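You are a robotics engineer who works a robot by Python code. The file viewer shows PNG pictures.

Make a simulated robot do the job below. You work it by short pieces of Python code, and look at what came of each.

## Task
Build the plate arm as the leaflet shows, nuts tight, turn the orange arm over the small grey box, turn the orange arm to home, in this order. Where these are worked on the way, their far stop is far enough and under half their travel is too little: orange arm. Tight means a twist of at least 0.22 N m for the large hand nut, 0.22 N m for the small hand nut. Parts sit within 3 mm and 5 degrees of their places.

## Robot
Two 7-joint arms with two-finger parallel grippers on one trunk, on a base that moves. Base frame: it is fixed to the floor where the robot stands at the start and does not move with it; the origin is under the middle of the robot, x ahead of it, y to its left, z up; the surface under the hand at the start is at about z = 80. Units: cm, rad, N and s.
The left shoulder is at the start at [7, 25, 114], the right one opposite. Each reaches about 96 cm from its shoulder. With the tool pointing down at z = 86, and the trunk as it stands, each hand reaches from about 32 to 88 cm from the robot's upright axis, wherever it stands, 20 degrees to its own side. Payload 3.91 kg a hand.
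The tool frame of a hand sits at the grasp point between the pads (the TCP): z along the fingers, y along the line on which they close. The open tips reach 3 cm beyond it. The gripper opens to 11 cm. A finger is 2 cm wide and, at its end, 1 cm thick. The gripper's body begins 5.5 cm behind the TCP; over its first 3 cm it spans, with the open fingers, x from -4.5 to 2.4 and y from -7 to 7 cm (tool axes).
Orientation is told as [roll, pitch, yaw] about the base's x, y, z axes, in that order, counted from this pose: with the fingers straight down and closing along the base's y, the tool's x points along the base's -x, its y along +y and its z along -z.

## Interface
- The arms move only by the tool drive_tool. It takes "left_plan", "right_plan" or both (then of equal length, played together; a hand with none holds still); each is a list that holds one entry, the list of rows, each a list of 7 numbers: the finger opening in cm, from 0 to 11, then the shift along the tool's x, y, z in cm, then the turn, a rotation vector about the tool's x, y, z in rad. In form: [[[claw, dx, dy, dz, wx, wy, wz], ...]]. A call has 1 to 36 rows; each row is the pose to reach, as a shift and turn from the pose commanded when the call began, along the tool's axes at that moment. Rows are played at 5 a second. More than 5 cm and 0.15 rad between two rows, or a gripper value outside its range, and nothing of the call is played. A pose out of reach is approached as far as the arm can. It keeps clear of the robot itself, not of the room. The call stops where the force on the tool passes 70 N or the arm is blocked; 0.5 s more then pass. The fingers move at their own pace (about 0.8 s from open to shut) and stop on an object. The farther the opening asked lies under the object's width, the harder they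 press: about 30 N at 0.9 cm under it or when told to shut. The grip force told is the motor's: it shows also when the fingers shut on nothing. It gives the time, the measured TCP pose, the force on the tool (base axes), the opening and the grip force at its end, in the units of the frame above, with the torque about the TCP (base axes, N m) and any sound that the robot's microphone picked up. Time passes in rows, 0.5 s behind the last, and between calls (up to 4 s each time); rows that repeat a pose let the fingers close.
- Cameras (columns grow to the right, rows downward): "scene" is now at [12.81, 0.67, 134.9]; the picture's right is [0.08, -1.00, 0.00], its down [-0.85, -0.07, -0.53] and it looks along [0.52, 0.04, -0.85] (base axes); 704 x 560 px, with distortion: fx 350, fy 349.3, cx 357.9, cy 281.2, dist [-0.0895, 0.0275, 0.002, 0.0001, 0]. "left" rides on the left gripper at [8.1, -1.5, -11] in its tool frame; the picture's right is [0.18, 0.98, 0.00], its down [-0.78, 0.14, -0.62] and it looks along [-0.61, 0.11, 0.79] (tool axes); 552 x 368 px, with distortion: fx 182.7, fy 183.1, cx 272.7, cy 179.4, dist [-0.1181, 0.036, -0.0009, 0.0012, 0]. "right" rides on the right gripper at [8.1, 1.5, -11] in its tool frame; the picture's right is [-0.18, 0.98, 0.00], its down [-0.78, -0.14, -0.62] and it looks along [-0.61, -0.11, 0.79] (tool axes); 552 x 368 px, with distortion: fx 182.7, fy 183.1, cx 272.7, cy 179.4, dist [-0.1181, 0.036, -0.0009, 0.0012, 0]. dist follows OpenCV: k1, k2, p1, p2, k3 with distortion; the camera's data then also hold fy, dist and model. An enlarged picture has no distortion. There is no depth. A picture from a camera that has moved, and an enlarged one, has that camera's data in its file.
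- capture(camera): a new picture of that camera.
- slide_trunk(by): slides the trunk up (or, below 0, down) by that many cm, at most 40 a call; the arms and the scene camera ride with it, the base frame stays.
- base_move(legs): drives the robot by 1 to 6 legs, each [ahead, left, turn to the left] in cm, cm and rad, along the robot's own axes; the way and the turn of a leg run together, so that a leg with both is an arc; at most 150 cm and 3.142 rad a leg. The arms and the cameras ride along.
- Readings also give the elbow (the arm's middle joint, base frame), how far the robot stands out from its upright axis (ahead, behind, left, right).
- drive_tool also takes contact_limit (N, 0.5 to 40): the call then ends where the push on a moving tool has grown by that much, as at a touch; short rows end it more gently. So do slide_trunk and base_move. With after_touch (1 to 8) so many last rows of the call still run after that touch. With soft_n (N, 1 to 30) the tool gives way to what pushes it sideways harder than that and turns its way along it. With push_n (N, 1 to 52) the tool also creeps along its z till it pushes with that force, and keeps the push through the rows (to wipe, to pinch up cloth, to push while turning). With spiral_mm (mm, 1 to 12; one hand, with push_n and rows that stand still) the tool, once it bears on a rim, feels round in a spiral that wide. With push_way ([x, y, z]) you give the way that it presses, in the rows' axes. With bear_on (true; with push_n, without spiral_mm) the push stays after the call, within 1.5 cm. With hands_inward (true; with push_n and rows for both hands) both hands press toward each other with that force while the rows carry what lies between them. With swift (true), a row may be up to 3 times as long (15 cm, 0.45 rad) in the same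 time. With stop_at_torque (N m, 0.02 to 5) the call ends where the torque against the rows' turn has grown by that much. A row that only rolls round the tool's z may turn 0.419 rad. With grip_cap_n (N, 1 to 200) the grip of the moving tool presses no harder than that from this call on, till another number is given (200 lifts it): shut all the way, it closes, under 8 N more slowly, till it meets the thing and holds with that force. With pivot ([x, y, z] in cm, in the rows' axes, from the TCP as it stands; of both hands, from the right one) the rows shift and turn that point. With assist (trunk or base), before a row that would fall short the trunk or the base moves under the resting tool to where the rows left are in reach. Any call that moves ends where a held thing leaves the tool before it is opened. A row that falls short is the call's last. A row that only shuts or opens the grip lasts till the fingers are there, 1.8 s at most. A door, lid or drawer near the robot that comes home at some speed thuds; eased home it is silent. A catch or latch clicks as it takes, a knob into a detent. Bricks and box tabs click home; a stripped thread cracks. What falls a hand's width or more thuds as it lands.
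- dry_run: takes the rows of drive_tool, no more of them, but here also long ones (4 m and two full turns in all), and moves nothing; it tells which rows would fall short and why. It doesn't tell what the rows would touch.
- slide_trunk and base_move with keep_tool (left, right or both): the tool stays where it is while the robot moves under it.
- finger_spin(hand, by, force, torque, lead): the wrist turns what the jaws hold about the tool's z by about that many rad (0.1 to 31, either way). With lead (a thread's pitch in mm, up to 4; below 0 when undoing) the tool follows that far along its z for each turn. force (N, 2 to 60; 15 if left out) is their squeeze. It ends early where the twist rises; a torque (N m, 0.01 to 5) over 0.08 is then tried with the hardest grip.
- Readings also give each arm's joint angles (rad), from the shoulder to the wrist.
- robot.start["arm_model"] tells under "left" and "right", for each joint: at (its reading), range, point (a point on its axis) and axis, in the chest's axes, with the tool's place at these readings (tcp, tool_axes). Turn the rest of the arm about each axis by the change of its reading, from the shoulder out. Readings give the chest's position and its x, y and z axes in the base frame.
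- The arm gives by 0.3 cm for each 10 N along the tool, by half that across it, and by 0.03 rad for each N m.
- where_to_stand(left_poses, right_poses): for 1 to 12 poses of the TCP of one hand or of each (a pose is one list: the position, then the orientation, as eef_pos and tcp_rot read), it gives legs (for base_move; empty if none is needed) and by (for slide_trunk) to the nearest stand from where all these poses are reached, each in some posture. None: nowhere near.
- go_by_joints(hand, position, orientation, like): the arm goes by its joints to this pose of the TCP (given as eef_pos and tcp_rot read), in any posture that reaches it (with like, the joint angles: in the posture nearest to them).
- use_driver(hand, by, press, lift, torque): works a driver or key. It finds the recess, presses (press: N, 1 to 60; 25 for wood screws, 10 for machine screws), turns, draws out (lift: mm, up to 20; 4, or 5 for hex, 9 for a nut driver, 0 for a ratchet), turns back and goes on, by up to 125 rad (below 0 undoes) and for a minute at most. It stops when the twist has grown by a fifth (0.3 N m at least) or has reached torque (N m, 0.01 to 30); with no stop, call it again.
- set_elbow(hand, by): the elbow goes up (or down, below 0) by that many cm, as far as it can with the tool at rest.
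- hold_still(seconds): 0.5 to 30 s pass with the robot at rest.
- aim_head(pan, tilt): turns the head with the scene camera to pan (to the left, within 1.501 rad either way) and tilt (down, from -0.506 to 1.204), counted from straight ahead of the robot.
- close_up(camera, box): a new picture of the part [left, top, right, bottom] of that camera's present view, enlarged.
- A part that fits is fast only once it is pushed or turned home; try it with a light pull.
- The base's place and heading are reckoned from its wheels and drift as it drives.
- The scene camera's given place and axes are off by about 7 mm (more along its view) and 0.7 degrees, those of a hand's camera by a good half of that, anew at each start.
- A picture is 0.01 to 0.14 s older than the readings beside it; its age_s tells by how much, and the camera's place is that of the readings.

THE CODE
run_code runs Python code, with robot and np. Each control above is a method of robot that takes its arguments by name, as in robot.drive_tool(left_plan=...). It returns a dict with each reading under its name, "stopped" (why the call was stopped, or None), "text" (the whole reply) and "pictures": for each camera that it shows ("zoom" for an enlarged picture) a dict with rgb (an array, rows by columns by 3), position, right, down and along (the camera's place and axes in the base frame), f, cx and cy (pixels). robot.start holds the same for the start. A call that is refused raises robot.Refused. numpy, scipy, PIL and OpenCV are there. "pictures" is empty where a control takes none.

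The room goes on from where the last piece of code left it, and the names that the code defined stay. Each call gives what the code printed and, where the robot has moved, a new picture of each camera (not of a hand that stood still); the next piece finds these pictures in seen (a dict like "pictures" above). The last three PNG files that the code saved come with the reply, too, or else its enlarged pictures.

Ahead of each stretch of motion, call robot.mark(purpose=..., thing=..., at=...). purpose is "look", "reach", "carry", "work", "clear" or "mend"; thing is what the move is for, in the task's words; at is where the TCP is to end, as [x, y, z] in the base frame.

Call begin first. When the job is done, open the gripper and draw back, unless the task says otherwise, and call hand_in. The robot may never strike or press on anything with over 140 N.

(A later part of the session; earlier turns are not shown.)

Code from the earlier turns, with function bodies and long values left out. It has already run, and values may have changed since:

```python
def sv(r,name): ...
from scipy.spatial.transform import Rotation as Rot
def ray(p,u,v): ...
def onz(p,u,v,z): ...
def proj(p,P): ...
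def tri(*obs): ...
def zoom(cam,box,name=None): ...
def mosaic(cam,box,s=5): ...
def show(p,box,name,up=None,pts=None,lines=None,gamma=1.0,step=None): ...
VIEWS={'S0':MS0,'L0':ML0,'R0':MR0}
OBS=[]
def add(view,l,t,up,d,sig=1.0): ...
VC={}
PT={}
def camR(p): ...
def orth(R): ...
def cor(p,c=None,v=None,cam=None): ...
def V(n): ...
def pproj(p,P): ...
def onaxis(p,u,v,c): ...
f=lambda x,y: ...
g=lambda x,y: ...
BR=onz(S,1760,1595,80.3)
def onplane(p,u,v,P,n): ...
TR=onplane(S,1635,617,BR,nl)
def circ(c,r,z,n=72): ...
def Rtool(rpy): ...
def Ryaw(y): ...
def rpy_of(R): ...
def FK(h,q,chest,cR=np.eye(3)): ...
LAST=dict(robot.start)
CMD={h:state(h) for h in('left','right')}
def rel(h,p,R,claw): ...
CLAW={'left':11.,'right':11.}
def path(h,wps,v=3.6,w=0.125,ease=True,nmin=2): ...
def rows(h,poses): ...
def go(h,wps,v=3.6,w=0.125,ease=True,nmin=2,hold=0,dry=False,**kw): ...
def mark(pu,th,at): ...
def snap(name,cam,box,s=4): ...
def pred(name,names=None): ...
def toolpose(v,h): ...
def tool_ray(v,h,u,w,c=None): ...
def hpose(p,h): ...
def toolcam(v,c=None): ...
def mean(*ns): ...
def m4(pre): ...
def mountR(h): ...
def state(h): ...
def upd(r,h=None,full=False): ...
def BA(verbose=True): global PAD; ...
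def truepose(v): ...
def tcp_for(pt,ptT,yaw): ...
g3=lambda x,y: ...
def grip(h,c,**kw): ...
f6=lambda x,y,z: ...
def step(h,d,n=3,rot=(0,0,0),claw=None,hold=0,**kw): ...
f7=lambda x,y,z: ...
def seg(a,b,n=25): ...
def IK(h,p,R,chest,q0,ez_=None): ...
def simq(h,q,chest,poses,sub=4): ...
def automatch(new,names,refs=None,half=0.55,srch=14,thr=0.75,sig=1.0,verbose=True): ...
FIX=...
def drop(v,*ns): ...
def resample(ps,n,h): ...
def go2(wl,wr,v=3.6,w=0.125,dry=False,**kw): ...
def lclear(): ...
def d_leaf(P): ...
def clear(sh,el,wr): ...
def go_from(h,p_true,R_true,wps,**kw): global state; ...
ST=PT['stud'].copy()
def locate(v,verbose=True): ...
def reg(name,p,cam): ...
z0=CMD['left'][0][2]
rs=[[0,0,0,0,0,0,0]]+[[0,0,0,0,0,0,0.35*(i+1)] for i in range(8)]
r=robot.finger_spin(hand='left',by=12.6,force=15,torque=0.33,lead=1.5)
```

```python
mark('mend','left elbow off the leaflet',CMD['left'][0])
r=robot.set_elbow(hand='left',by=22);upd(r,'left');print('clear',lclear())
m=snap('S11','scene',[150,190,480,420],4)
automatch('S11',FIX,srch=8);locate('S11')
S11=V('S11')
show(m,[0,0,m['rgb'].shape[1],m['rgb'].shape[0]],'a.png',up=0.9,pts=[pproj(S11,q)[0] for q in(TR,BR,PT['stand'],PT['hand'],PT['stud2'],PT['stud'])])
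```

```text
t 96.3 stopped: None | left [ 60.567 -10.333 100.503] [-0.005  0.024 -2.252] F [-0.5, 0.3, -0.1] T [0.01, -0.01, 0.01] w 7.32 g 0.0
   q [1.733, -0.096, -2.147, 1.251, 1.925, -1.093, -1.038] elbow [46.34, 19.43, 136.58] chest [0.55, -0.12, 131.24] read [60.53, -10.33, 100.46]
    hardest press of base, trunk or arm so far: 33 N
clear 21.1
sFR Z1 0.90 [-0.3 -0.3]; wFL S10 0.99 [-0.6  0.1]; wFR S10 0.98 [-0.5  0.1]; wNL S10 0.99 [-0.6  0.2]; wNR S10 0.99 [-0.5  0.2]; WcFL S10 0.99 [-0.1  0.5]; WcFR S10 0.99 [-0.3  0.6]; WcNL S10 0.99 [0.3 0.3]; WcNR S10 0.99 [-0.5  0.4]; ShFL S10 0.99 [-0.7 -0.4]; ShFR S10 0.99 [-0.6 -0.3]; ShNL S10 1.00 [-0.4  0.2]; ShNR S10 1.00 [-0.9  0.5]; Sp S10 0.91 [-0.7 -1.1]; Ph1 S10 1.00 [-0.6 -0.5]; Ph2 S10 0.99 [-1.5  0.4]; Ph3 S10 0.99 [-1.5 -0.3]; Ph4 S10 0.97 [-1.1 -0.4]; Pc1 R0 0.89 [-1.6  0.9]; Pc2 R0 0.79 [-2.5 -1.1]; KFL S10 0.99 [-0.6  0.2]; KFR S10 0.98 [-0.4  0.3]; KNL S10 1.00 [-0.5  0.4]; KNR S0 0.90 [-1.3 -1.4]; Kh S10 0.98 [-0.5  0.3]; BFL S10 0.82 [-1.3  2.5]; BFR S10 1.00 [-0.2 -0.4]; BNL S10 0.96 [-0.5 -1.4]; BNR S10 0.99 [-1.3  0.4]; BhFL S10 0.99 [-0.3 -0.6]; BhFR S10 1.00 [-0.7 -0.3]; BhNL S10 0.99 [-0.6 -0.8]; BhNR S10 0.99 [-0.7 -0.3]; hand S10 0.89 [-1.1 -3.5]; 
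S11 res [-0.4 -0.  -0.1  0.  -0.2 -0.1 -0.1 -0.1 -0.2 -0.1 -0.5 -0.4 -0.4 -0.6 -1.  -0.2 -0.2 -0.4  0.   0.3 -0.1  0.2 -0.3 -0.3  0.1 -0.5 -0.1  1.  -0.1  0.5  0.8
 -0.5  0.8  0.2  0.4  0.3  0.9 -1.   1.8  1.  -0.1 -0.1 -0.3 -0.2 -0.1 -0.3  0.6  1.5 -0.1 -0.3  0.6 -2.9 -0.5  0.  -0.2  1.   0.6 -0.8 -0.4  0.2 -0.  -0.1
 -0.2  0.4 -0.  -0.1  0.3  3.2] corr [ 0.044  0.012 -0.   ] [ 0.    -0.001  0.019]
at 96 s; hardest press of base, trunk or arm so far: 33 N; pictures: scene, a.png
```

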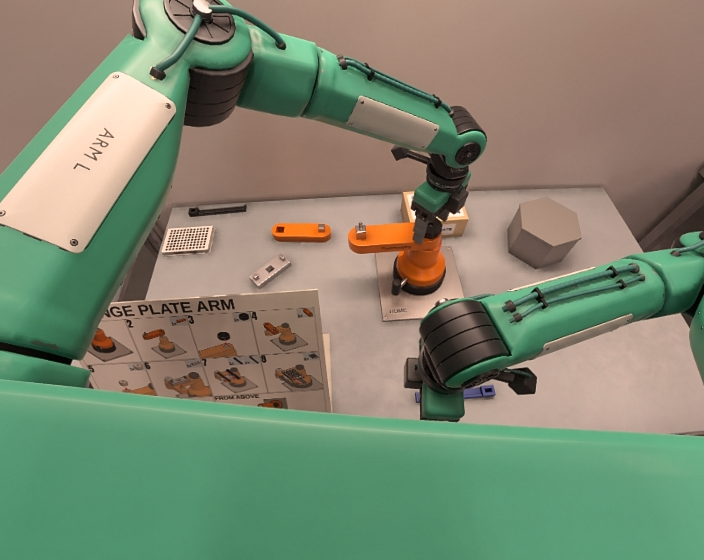

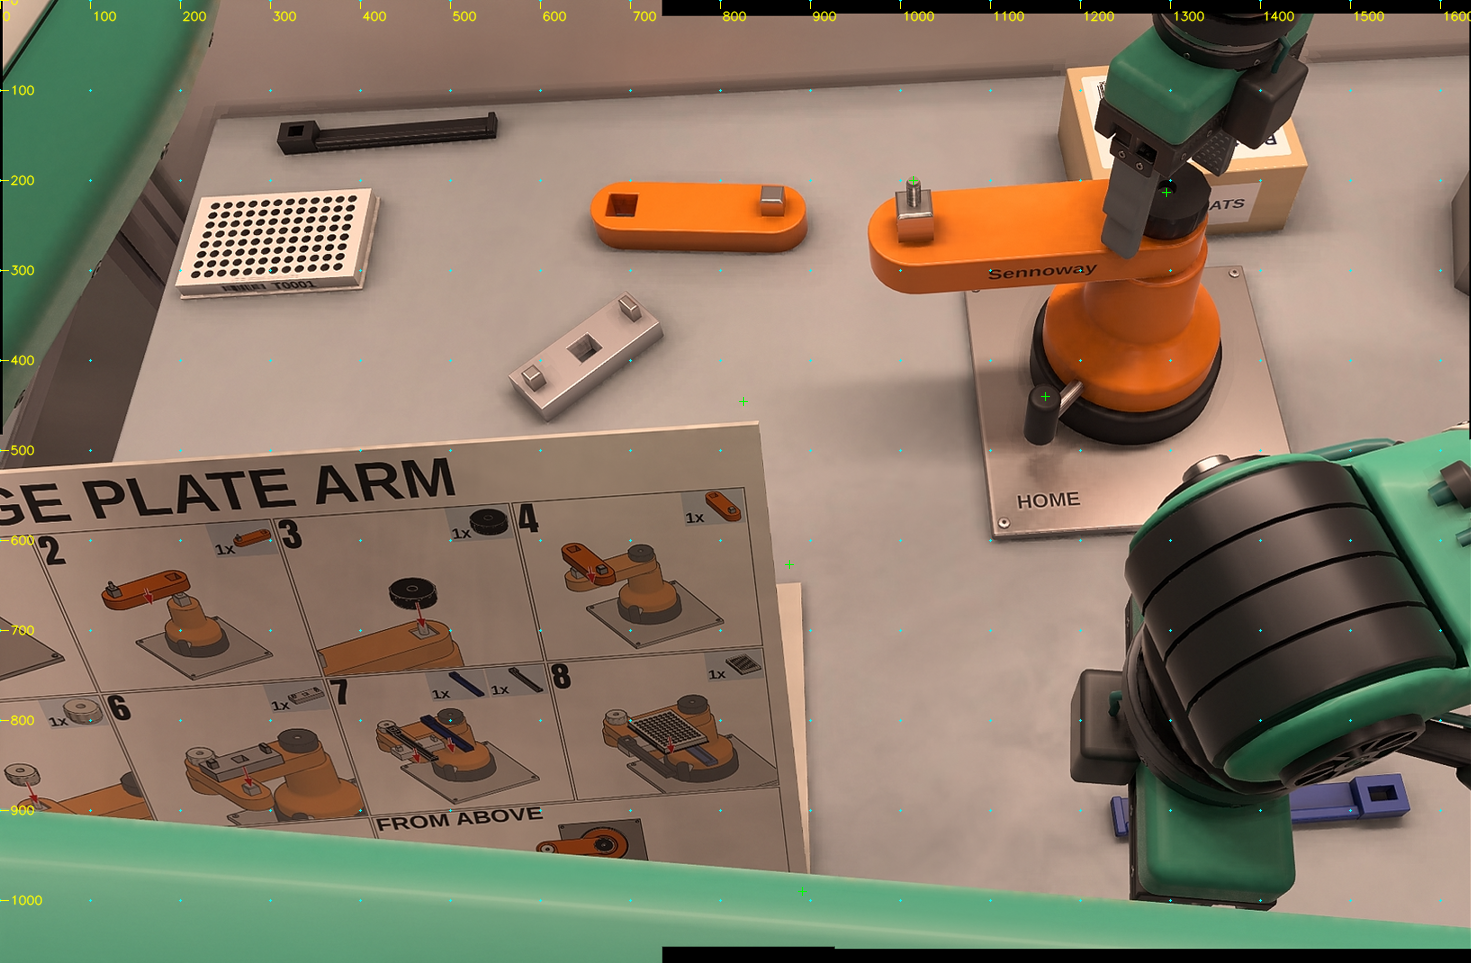

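```python
TRn=onz(S11,759/.9,423/.9,106.6);Ln=onz(S11,5/.9,470/.9,106.6);print(TRn,TR,'stand',onz(S11,801/.9,583/.9,80.35),PT['stand'])
nl=(Ln-TRn)/np.linalg.norm(Ln-TRn);BR=BR+(TRn-TR);TR=TRn;print(np.degrees(np.arctan2(nl[1],nl[0])),BR)
OBS[:]=[o for o in OBS if o[0]!='S11' or o[1] not in('hand','BFL','Pc2','KNR')]
def nut_z(show_=None):
    Z=zoom('scene',[385,190,485,270]);reg('Zt',Z,'scene');drop('Zt','sFR');VC.pop('Zt',None)
    automatch('Zt',['sFR'],refs=['Z1'],verbose=False);locate('Zt',False)
    if show_: show(VIEWS['Zt'],[250,180,420,350],show_,up=5,gamma=0.5,pts=pproj(V('Zt'),[[ST[0],ST[1],z] for z in(99.5,99.25,99.0,98.75,98.5)]))
nut_z('a.png')
m=snap('L7','left',[190,0,360,200],5);automatch('L7',['sFR','sNR','sNL','sFL'],srch=10)
tc=toolcam('L7')
show(m,[250,600,800,1100],'b.png',up=1.8,gamma=0.55,lines=[pproj(tc,circ([0,0],r_,1.45)) for r_ in(0.53,2.3)])
```

```text
[ 39.277   8.745 106.6  ] [ 40.33    9.591 106.589] stand [43.387  9.394 80.35 ] [44.605 10.286 80.266]
98.53643632655744 [24.591  6.314 80.311]

sNL R6b 0.82 [-3.  -4.7]; sFL R10 0.82 [-1.7 -7.1];
at 96 s; hardest press of base, trunk or arm so far: 33 N; pictures: a.png, b.png
```

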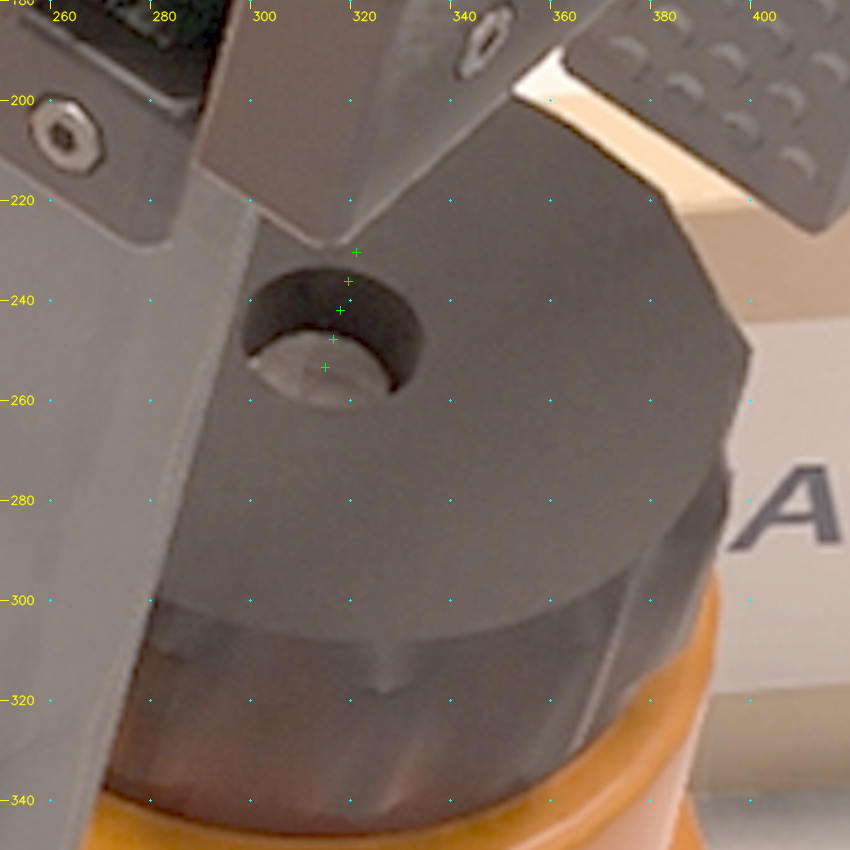

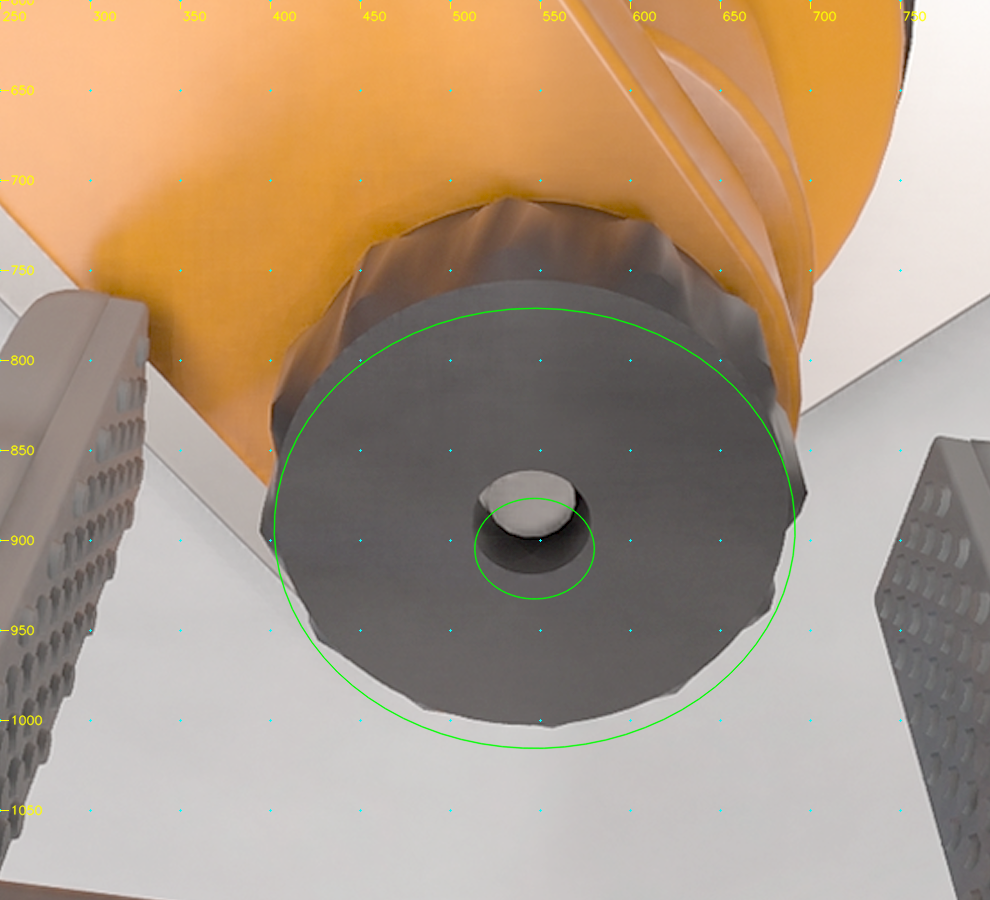

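```python
c=onz(tc,250+532/1.8,600+522/1.8,1.74);print('nut in tool',c)
def yaw_rows(h,p_true,R_true,centre,z0,z1,y0,y1_,claw,n):
    CMD[h]=(p_true,R_true);out=[]
    for i in range(n):
        a=(i+1)/n;out.append(rel(h,[centre[0],centre[1],z0+(z1-z0)*a],Ryaw(y0+(y1_-y0)*a),claw))
    return out
def roll_rows(claw,ang,dz=0,d0=(0,0,0),tilt=(0,0,0),st=0.41):
    n=int(np.ceil(abs(ang)/st));out=[]
    for i in range(n):
        a=(i+1)/n;Rr=Rot.from_rotvec(tilt)*Rot.from_rotvec([0,0,ang*a]);rv=Rr.as_rotvec()
        out.append([float(claw),float(d0[0]),float(d0[1]),float(d0[2]+dz*a)]+[float(x) for x in rv])
    return out
p_,R_=CMD['left'];yw=rpy_of(R_)[2];tilt=Rot.from_matrix(R_.T@Ryaw(yw)).as_rotvec()
d0=c-Rot.from_rotvec(tilt).apply([0,0,1.58]);print(d0,tilt)
first=[[6.6]+[float(x) for x in d0]+[float(x) for x in tilt]]
rs=first+roll_rows(6.6,-3.8,0,d0,tilt,0.38)
print(robot.dry_run(left_plan=[rs])['text'])
mark('work','large hand nut',[ST[0],ST[1],100.0])
r=robot.drive_tool(left_plan=[rs]);CLAW['left']=6.6;upd(r,'left');print('clear',lclear())
m=snap('L8','left',[220,110,330,200],5);tc=toolcam('L8')
show(m,[0,0,m['rgb'].shape[1],m['rgb'].shape[0]],'b.png',up=1.2,gamma=0.55,lines=[pproj(tc,circ([0,0],r_,1.58)) for r_ in(0.53,2.3)])
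```

```text
nut in tool [ 0.097 -0.037  1.74 ]
[ 0.135 -0.045  0.16 ] [-0.005 -0.024  0.   ]
left hand would fall short: row 10, 11 (row 10: joint 7 at its end (1 is at the shoulder); short by 0.2 cm and 0.838 rad; another posture of the arm reaches the last pose; with assist the robot looks for a place from which the rows are in reach)
t 99.0 stopped: None | left [ 60.405 -10.112 100.375] [0.002 0.003 1.553] F [-0.4, 0.0, -0.1] T [0.02, 0.01, 0.02] w 6.6 g 0.0
   q [1.772, -0.108, -2.208, 1.258, 2.019, -1.031, 2.728] elbow [45.94, 19.12, 137.56] chest [0.37, -0.13, 130.98] read [60.66, -10.09, 100.48]
    left joints allow a turn about the tool's z of: [5.76, -0.524] / hardest press of base, trunk or arm so far: 33 N
clear 21.8
at 99 s; hardest press of base, trunk or arm so far: 33 N; pictures: scene, left, b.png
```

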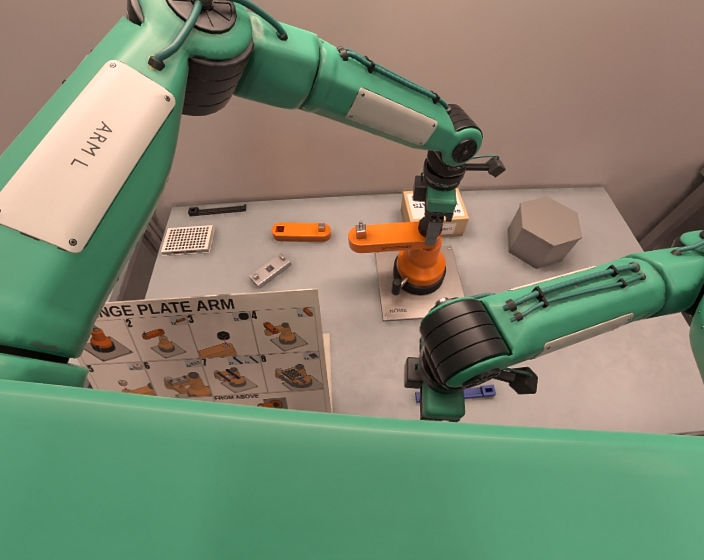

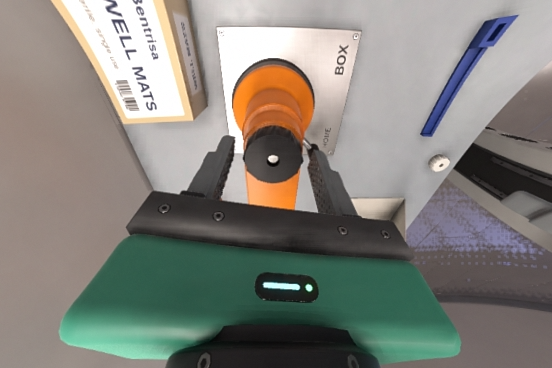

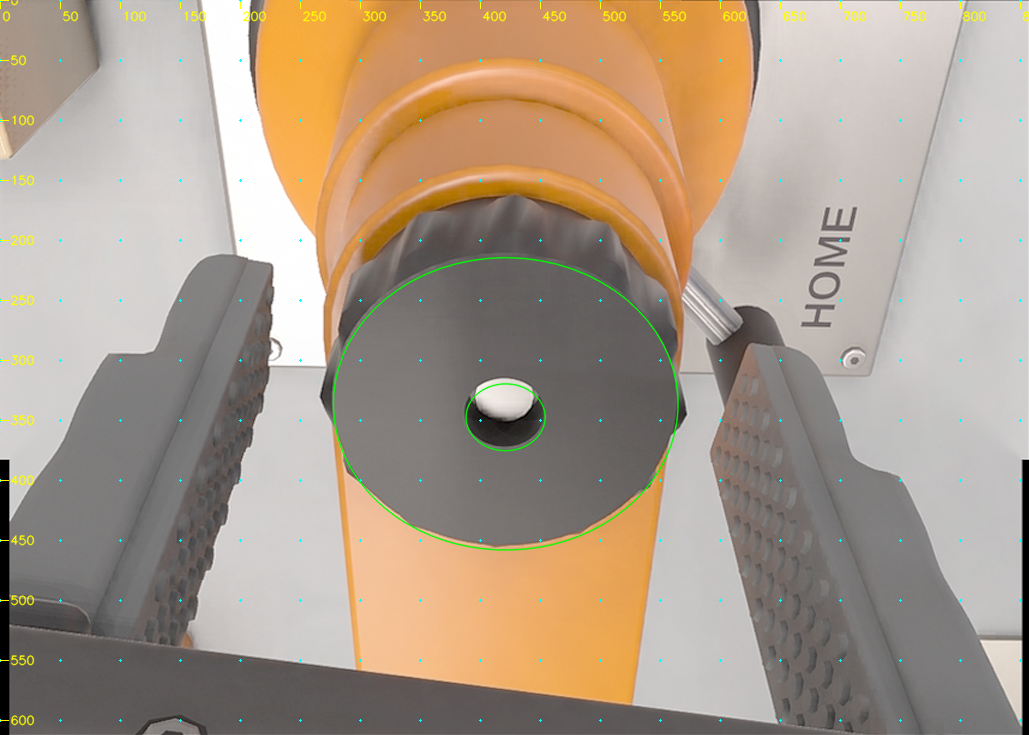

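```python
def stroke(h,ang,cap,lim,st=0.36,pitch=0.14):
    rs=[[0,0,0,0,0,0,0]]+roll_rows(0,ang,pitch*ang/2/np.pi,st=st)
    r=robot.drive_tool(**{h+'_plan':[rs]},grip_cap_n=cap,stop_at_torque=lim);CLAW[h]=0;upd(r,h)
    if h=='left': print('clear',lclear())
    return r
r=stroke('left',5.4,15,0.12)
nut_z('a.png')
```

```text
t 103.9 stopped: None | left [ 60.546 -10.198 100.332] [ 0.002 -0.001  2.43 ] F [0.7, 2.9, 2.6] T [0.16, -0.13, 0.05] w 4.77 g 13.6
   q [1.581, -0.01, -1.894, 1.253, 1.684, -1.267, -2.611] elbow [46.96, 22.66, 130.33] chest [0.39, -0.05, 130.5] read [60.65, -10.23, 100.23]
    left joints allow a turn about the tool's z of: [0.349, -5.934] / hardest press of base, trunk or arm so far: 33 N
clear 17.9
at 104 s; hardest press of base, trunk or arm so far: 33 N; pictures: scene, left, a.png
```

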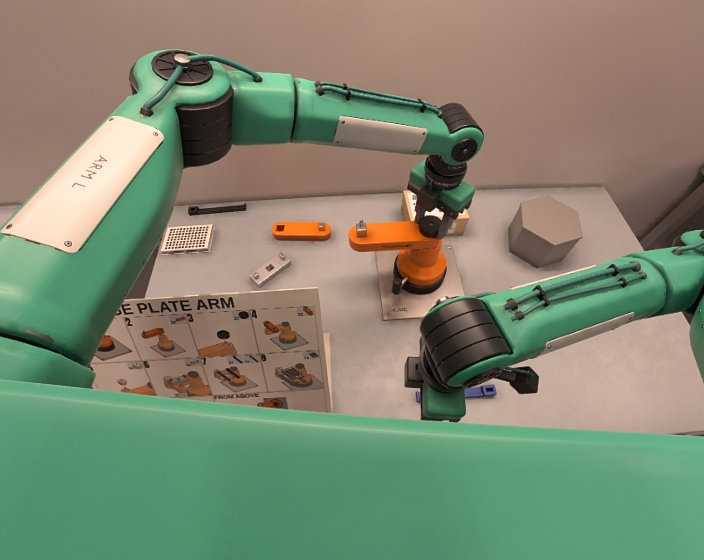

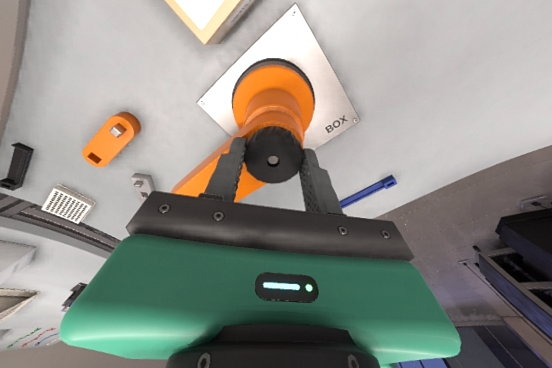

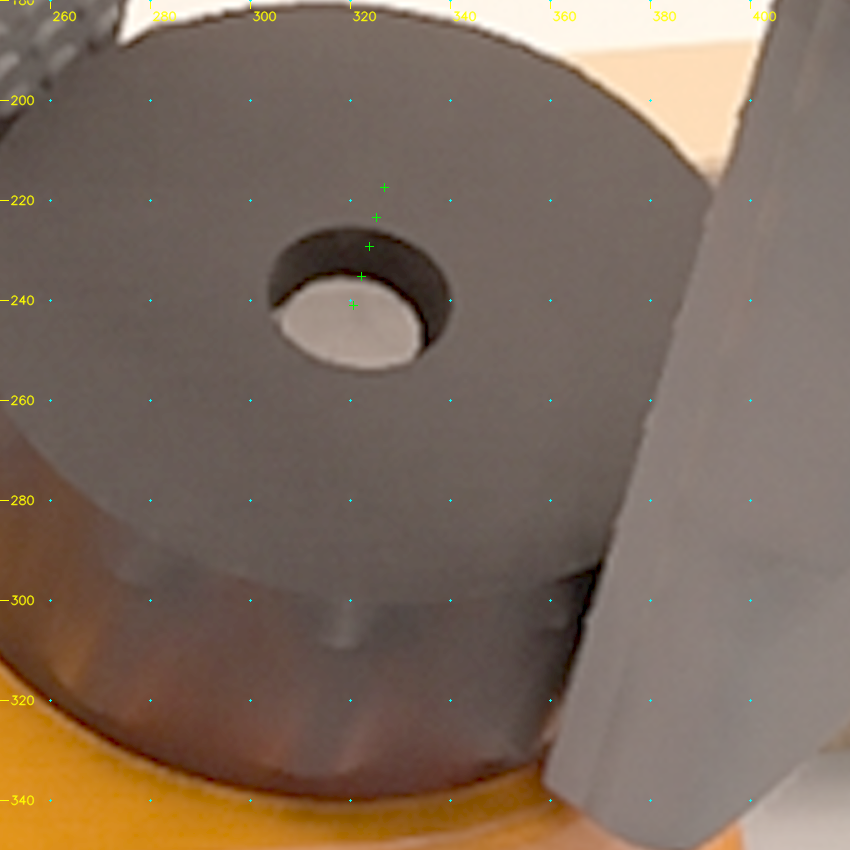

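```python
def back(h,ang,claw,d0=(0,0,0)):
    rs=[[claw,0,0,0,0,0,0]]+roll_rows(claw,-ang,0,d0,st=0.41)
    r=robot.drive_tool(**{h+'_plan':[rs]});CLAW[h]=claw;upd(r,h);return r
r=back('left',5.3,6.4);print('clear',lclear())
r=stroke('left',5.3,15,0.12,st=0.3)
nut_z('a.png')
```

```text
t 107.5 stopped: None | left [ 60.564 -10.251 100.33 ] [0.003 0.009 1.454] F [-0.5, 0.2, 1.0] T [0.0, -0.01, 0.0] w 6.4 g 0.1
   q [1.747, -0.096, -2.182, 1.255, 1.981, -1.045, 2.641] elbow [46.24, 19.38, 137.17] chest [0.59, -0.19, 131.37] read [60.62, -10.21, 100.21]
    left joints allow a turn about the tool's z of: [5.585, -0.524] / hardest press of base, trunk or arm so far: 33 N
clear 21.7
t 112.4 stopped: stopped in row 19 (left hand): the torque grew by the amount asked; the commanded pose is now the measured one | left [ 60.501 -10.257 100.156] [ 0.003 -0.003  3.087] F [0.0, 0.8, 0.6] T [-0.11, 0.0, -0.21] w 4.63 g 14.1
   q [1.559, -0.009, -1.888, 1.25, 1.663, -1.264, -1.951] elbow [47.21, 22.72, 130.31] chest [0.58, -0.15, 131.39] read [60.57, -10.17, 100.01]
    left joints allow a turn about the tool's z of: [1.047, -5.236] / hardest press of base, trunk or arm so far: 33 N / stopped in row 19 (left hand): the torque grew by the amount asked; the commanded pose is now the measured one
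clear 18.2
at 112 s; hardest press of base, trunk or arm so far: 33 N; pictures: scene, left, a.png
```

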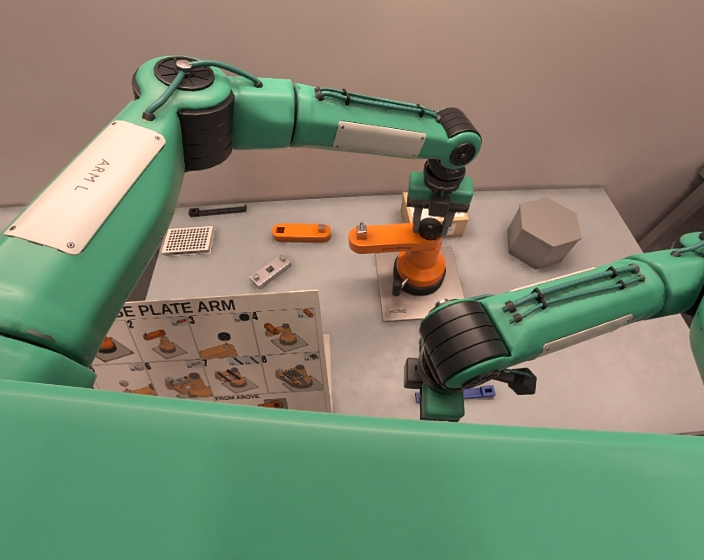

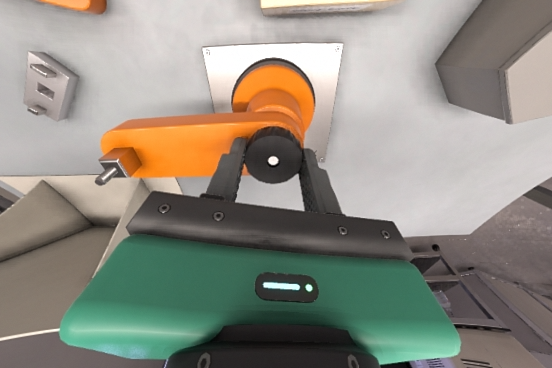

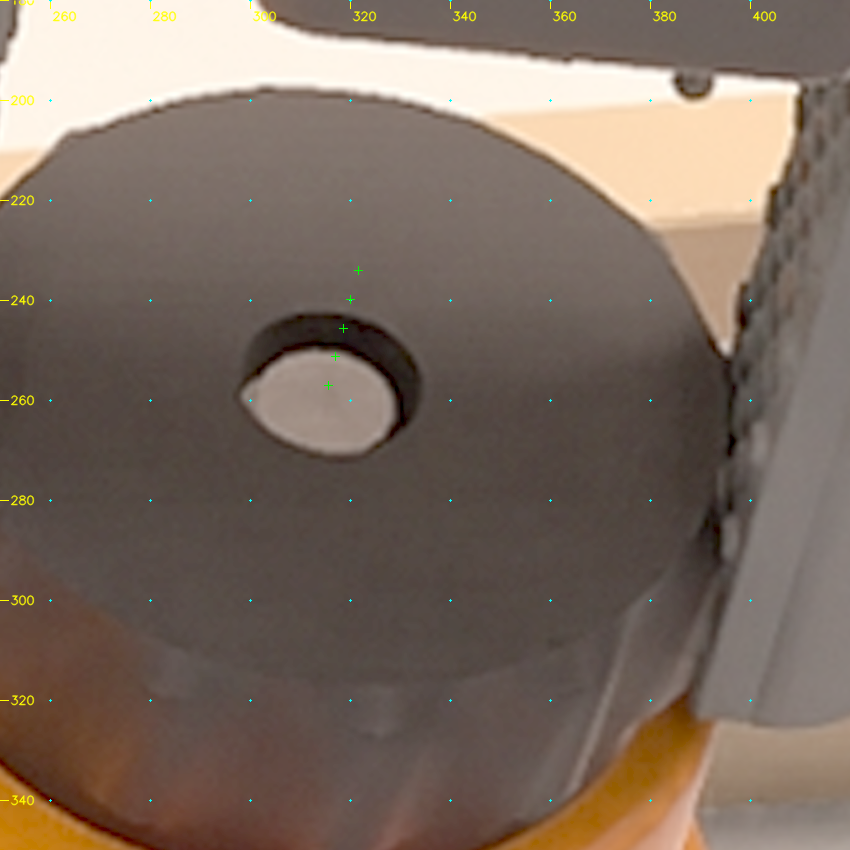

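```python
rs=[[0,0,0,0,0,0,0.01]]+[[0,0,0,0,0,0,0.01+0.012*(i+1)] for i in range(5)]
r=robot.drive_tool(left_plan=[rs],grip_cap_n=200,stop_at_torque=0.55);upd(r,'left')
```

```text
t 113.9 stopped: None | left [ 60.483 -10.217 100.15 ] [ 0.003 -0.002  3.031] F [-2.1, -2.4, -0.1] T [-0.1, 0.13, 0.23] w 4.59 g 28.6
   q [1.555, -0.005, -1.883, 1.25, 1.658, -1.267, -2.007] elbow [46.93, 22.69, 130.13] chest [0.57, -0.22, 131.39] read [60.57, -10.17, 100.01]
    left joints allow a turn about the tool's z of: [0.873, -5.061] / hardest press of base, trunk or arm so far: 33 N
at 114 s; hardest press of base, trunk or arm so far: 33 N; pictures: scene, left
```

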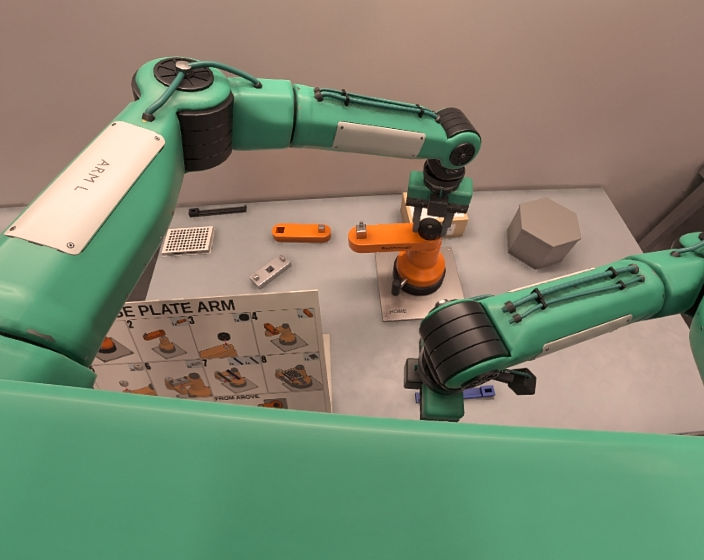

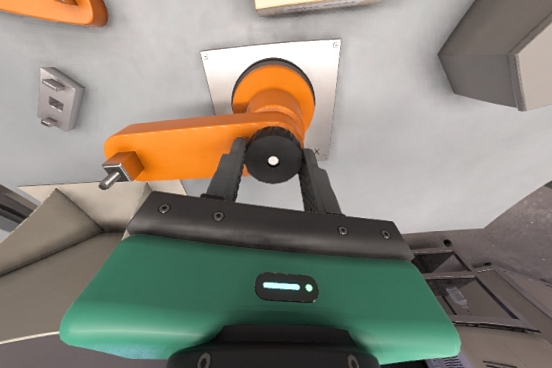

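```python
r=step('left',[0,0,0],n=4,rot=(0,0,0.06),stop_at_torque=0.2)
```

```text
t 114.9 stopped: None | left [ 60.517 -10.222 100.091] [ 0.002 -0.004  2.97 ] F [-1.5, -0.4, -0.2] T [0.16, -0.17, 0.29] w 4.59 g 29.0
   q [1.552, -0.007, -1.88, 1.248, 1.655, -1.271, -2.068] elbow [47.06, 22.96, 130.22] chest [0.56, -0.16, 131.4] read [60.57, -10.17, 100.01]
    left joints allow a turn about the tool's z of: [0.873, -5.411] / hardest press of base, trunk or arm so far: 33 N
at 115 s; hardest press of base, trunk or arm so far: 33 N; pictures: scene, left
```

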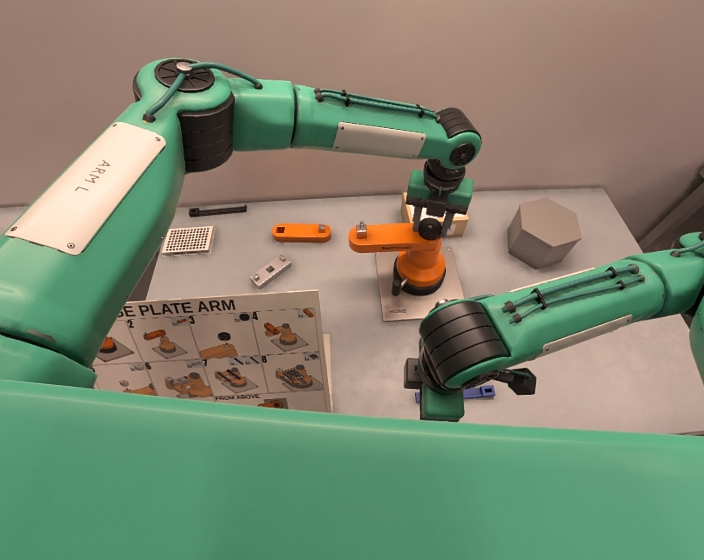

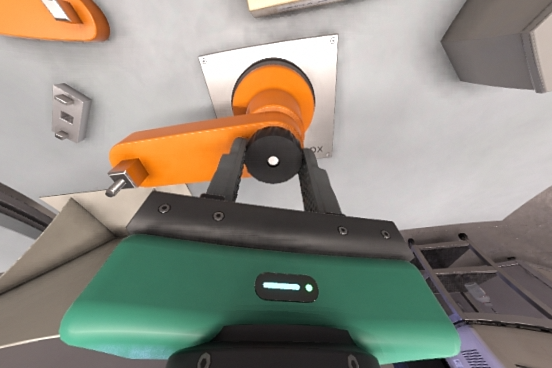

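```python
r=step('left',[0,0,0],n=3,rot=(0,0,0.06),stop_at_torque=0.2)
m=snap('S12','scene',[330,195,480,330],6);automatch('S12',['sFL','sFR','sNL'],srch=10);locate('S12')
show(m,[0,0,m['rgb'].shape[1],m['rgb'].shape[0]],'a.png',up=1,pts=list(pred('S12',['stud','stud2','hand']).values()))
```

```text
t 115.7 stopped: None | left [ 60.478 -10.18  100.187] [ 0.002 -0.004  2.915] F [-1.4, 0.2, -0.2] T [0.21, -0.33, 0.31] w 4.59 g 28.6
   q [1.55, -0.007, -1.874, 1.246, 1.651, -1.274, -2.126] elbow [47.17, 23.13, 129.95] chest [0.45, -0.13, 131.28] read [60.57, -10.17, 100.01]
    left joints allow a turn about the tool's z of: [0.698, -5.236] / hardest press of base, trunk or arm so far: 33 N
sFR Zt 0.96 [-0.1  0.2]; 
S12 res [ 0. -0.] corr [ 0.    -0.002 -0.   ] [ 0.004  0.001 -0.001]
at 116 s; hardest press of base, trunk or arm so far: 33 N; pictures: scene, left, a.png
```

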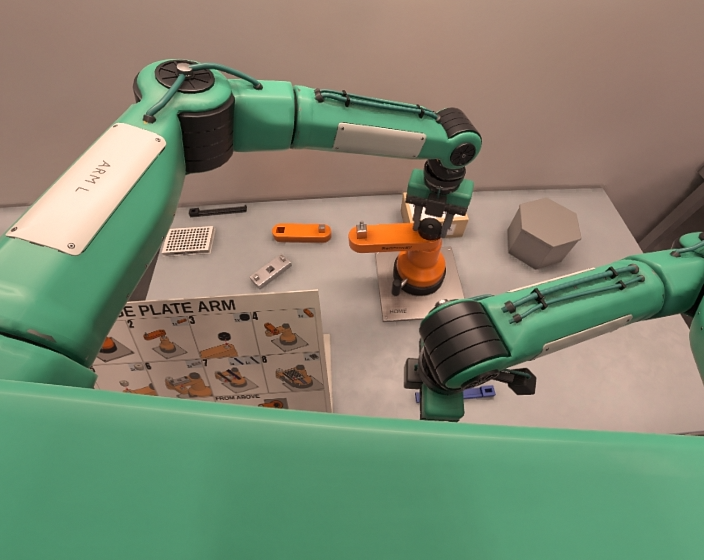

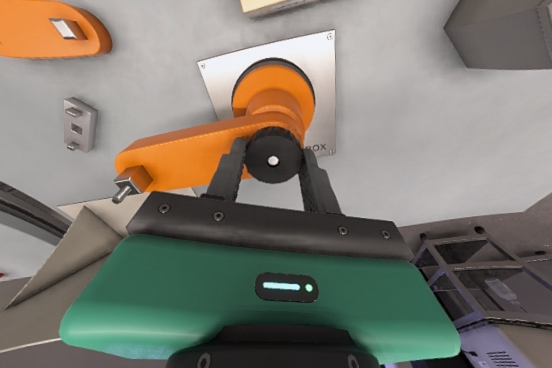

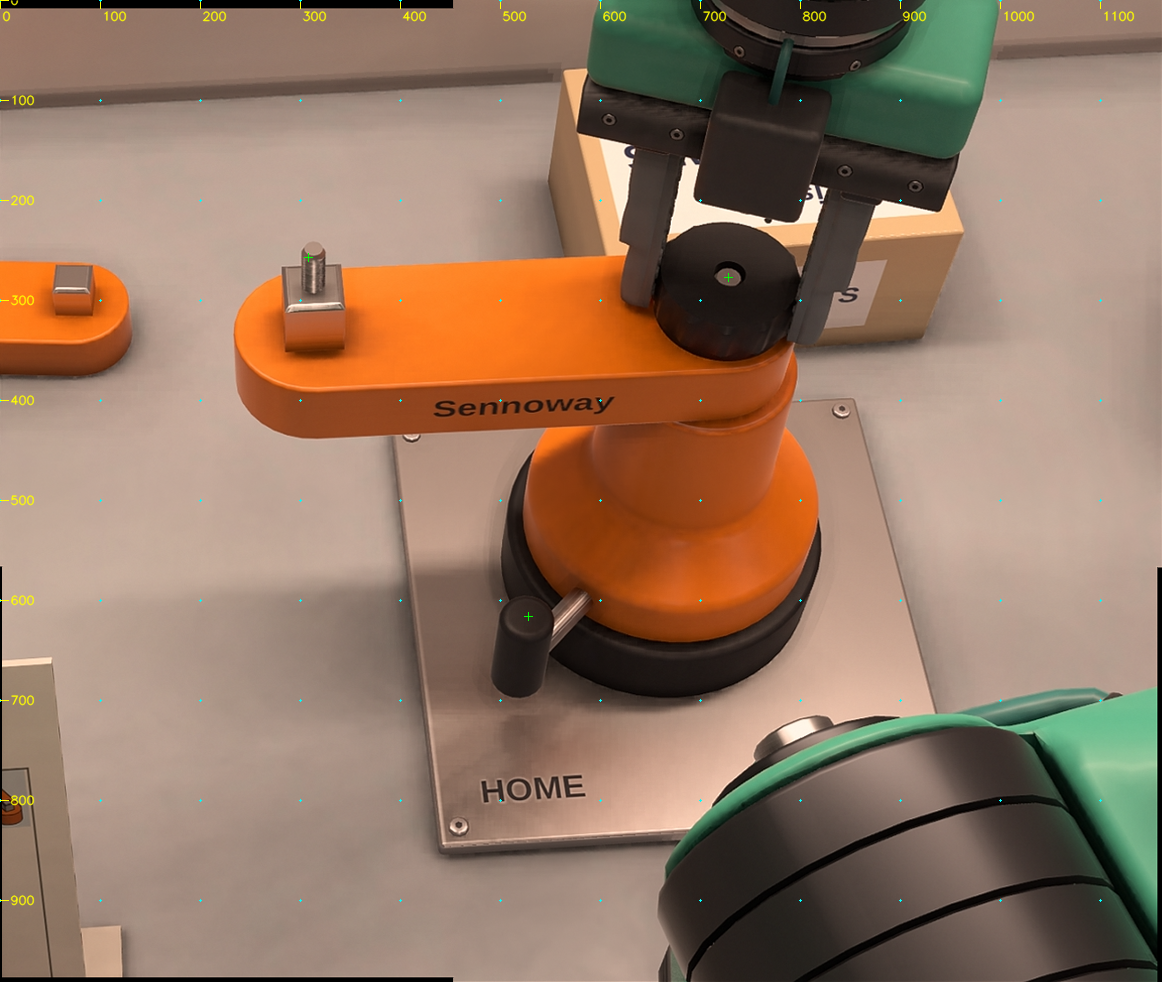

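```python
Sh=m4('Sh');Sp=PT['Sp'];aS=np.arctan2(*(Sp-Sh)[1::-1]);dS=np.array([np.cos(aS),np.sin(aS),0]);print(Sh,Sp,np.degrees(aS))
GS=Sh+5.9*dS;GS[2]=83.25
def predict(wps,**kw):
    ps=go('left',wps,dry=True,**kw);o=simq('left',LAST['left_joint angles'],np.array(LAST['chest position']),ps)
    print('clear',[float(round(clear(*pts[[1,3,5]]),1)) for q,pts in o]);print('end q',o[-1][0],'elbow',o[-1][1][3]);return ps
p0=CMD['left'][0];y0=rpy_of(CMD['left'][1])[2]-2*np.pi;print(y0)
CLAW['left']=6.6
wps=[(p0+[0.3,0.3,4],y0,6.8),([65,-1,106],-2.8,7),([70,13,98],-1.9,7),(GS+[0,0,7],aS,7)]
ps=predict(wps+[(GS,aS,6.5)]);print([(p.round(1).tolist()) for p,R,c in ps])
CLAW['left']=0
```

```text
[70.775 25.621 82.298] [71.273 14.624 83.907] -87.41072256370724
-3.3682574680136943
21 every row is in reach
clear [18.3, 19.4, 19.9, 20.1, 20.3, 20.4, 20.5, 20.4, 20.3, 20.0, 19.6, 19.1, 18.5, 18.0, 17.4, 16.7, 15.7, 14.2, 12.4, 11.0, 10.3]
end q [ 1.32   0.341 -1.993  0.937  1.681 -1.028 -0.909] elbow [ 43.95   36.478 121.189]
[[60.5, -10.1, 101.7], [60.9, -9.7, 104.5], [62.0, -7.7, 105.3], [62.8, -5.9, 105.6], [63.6, -4.1, 105.9], [64.4, -2.4, 106.0], [65.2, -0.6, 106.0], [65.9, 1.3, 105.7], [66.7, 3.0, 105.1], [67.4, 4.8, 104.1], [68.1, 6.6, 103.0], [68.8, 8.5, 101.6], [69.3, 10.3, 100.1], [69.8, 12.2, 98.6], [70.2, 14.3, 97.0], [70.6, 16.4, 95.4], [70.9, 18.5, 93.2], [71.0, 19.7, 90.1], [71.0, 19.7, 86.7], [71.0, 19.7, 84.3], [71.0, 19.7, 83.2]]
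at 116 s; hardest press of base, trunk or arm so far: 33 N; pictures: scene
```

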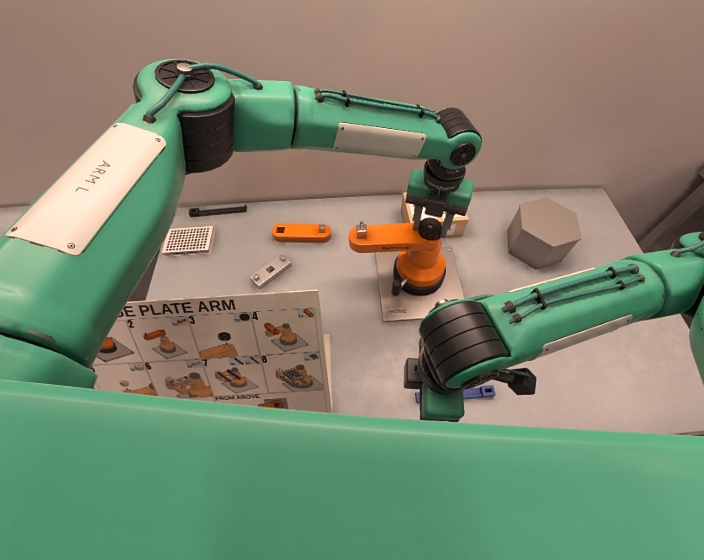

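```python
mark('clear','large hand nut',p0+[0,0,4])
r=grip('left',6.6)
mark('reach','short orange link',GS)
r=go('left',wps);print('clear',lclear())
m=snap('L9','left',[120,0,430,215],4)
FIX2=[n for n in FIX if n not in('hand',)]
automatch('L9',FIX2,srch=12);pt_,Rt_=locate('L9');print(pt_,rpy_of(Rt_))
show(m,[0,0,m['rgb'].shape[1],m['rgb'].shape[0]],'a.png',up=0.9,pts=list(pred('L9',FIX2).values()))
```

```text
t 116.3 stopped: None | left [ 60.514 -10.387 100.014] [ 0.002 -0.005  2.903] F [-0.5, 0.7, -0.1] T [0.01, -0.02, 0.01] w 6.57 g 0.1
   q [1.55, -0.01, -1.874, 1.243, 1.653, -1.276, -2.136] elbow [46.91, 22.51, 130.06] chest [0.51, -0.08, 131.31] read [60.59, -10.3, 100.02]
    left_mean force: [-0.8, 1.13, 0.1] / right_mean force: [-0.11, 0.09, -0.06] / left joints allow a turn about the tool's z of: [0.698, -5.236] / hardest press of base, trunk or arm so far: 33 N
t 121.2 stopped: None | left [71.305 19.661 90.367] [ 0.002 -0.004 -1.53 ] F [-0.4, -0.7, 0.3] T [0.0, 0.01, 0.01] w 6.99 g 0.1
   q [1.438, 0.41, -1.979, 1.101, 1.676, -1.1, -0.84] elbow [44.04, 39.49, 126.11] chest [0.43, -0.05, 131.68] read [71.33, 19.53, 90.48]
    left joints allow a turn about the tool's z of: [2.094, -3.84] / hardest press of base, trunk or arm so far: 33 N
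clear 14.7
ShFL L1 0.98 [ 8.5 -7.3]; ShFR L1 0.96 [ 6.6 -2.9]; ShNL L1 0.98 [ 3.1 -8.7]; ShNR L1 0.93 [ 2.4 -7. ]; Ph1 L1 0.97 [ 3.7 -7.1]; Ph2 L1 0.99 [ 4.8 -4.3]; Ph3 L1 0.99 [ 2.9 -5. ]; Ph4 L1 0.96 [ 3.  -4.6]; Pc2 L1 0.97 [ 2.5 -4.6]; Pc3 L1 0.92 [ 5.  -6.7]; 
L9 res [-2.9 -0.1 -1.3 -3.2  1.8  1.4  2.3  1.1 -0.1  1.7 -1.2 -0.8  0.6 -0.8  0.3 -1.6  1.4  0.3 -1.2  1.4] corr [-0.019  0.058  0.08 ] [-0.088 -0.319  0.007]
[71.238 19.531 90.353] [-0.002 -0.007 -1.534]
at 121 s; hardest press of base, trunk or arm so far: 33 N; pictures: scene, left, a.png
```

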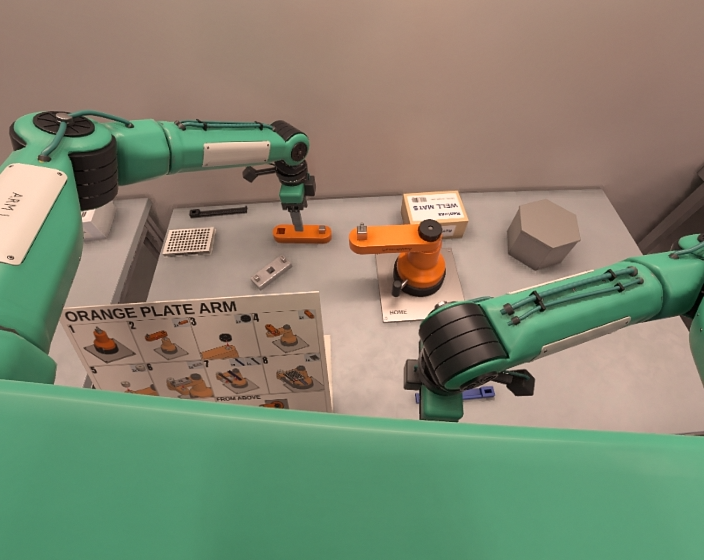

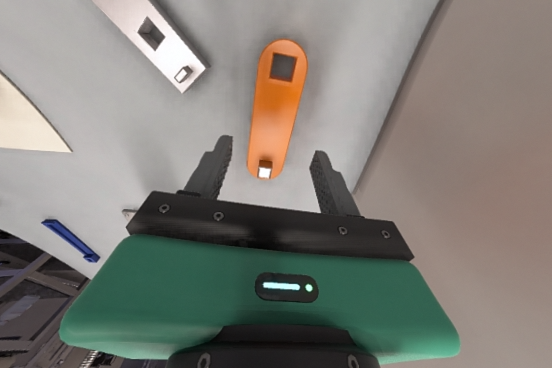

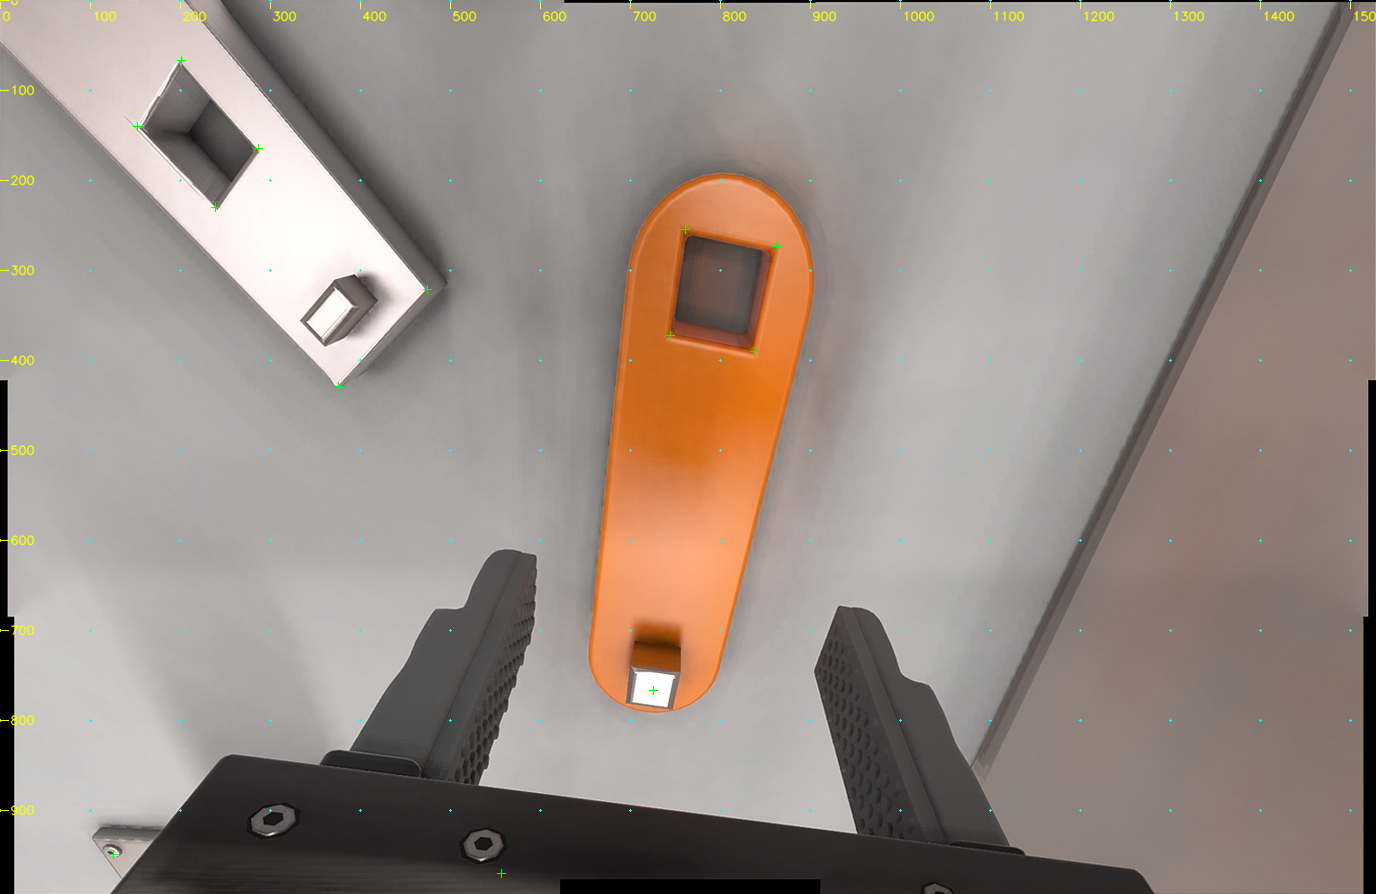

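```python
add('L9',0,0,0.9,dict(Sp=(652.5,689),sFL=(112,849)),1.2)
SD=BA(False);pt_,Rt_=truepose('L9')
Sh=m4('Sh');Sp=PT['Sp'];aS=np.arctan2(*(Sp-Sh)[1::-1]);dS=np.array([np.cos(aS),np.sin(aS),0]);print(Sh,Sp,np.degrees(aS),pt_)
GS=Sh+5.9*dS;GS[2]=83.27
r=go_from('left',pt_,Rt_,[(GS,aS,6.2)],v=2.5);print('clear',lclear())
r=grip('left',0)
print(r['left_wrist_force'])
```

```text
[70.801 25.655 82.294] [71.3   14.637 83.923] -87.40597991107948 [71.262 19.627 90.455]
t 122.6 stopped: None | left [70.892 20.102 83.035] [ 0.001  0.011 -1.521] F [-1.2, 0.9, 2.1] T [0.01, 0.09, -0.07] w 6.2 g 0.5
   q [1.312, 0.346, -1.991, 0.948, 1.655, -1.021, -0.888] elbow [43.65, 36.92, 121.74] chest [0.43, -0.01, 132.03] read [70.96, 20.16, 83.1]
    left joints allow a turn about the tool's z of: [2.094, -3.84] / hardest press of base, trunk or arm so far: 33 N
clear 10.8
t 123.6 stopped: None | left [70.951 20.022 83.071] [ 0.003  0.013 -1.523] F [0.3, -0.6, 0.2] T [0.02, 0.04, -0.01] w 4.54 g 30.0
   q [1.314, 0.344, -1.991, 0.948, 1.651, -1.023, -0.887] elbow [43.65, 36.92, 121.74] chest [0.44, -0.01, 132.03] read [70.91, 20.01, 83.16]
    left_mean force: [-0.18, 0.2, 0.54] / right_mean force: [-0.1, -0.07, 0.07] / left joints allow a turn about the tool's z of: [2.094, -3.84] / hardest press of base, trunk or arm so far: 33 N
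[0.3, -0.6, 0.2]
at 124 s; hardest press of base, trunk or arm so far: 33 N; pictures: scene, left
```

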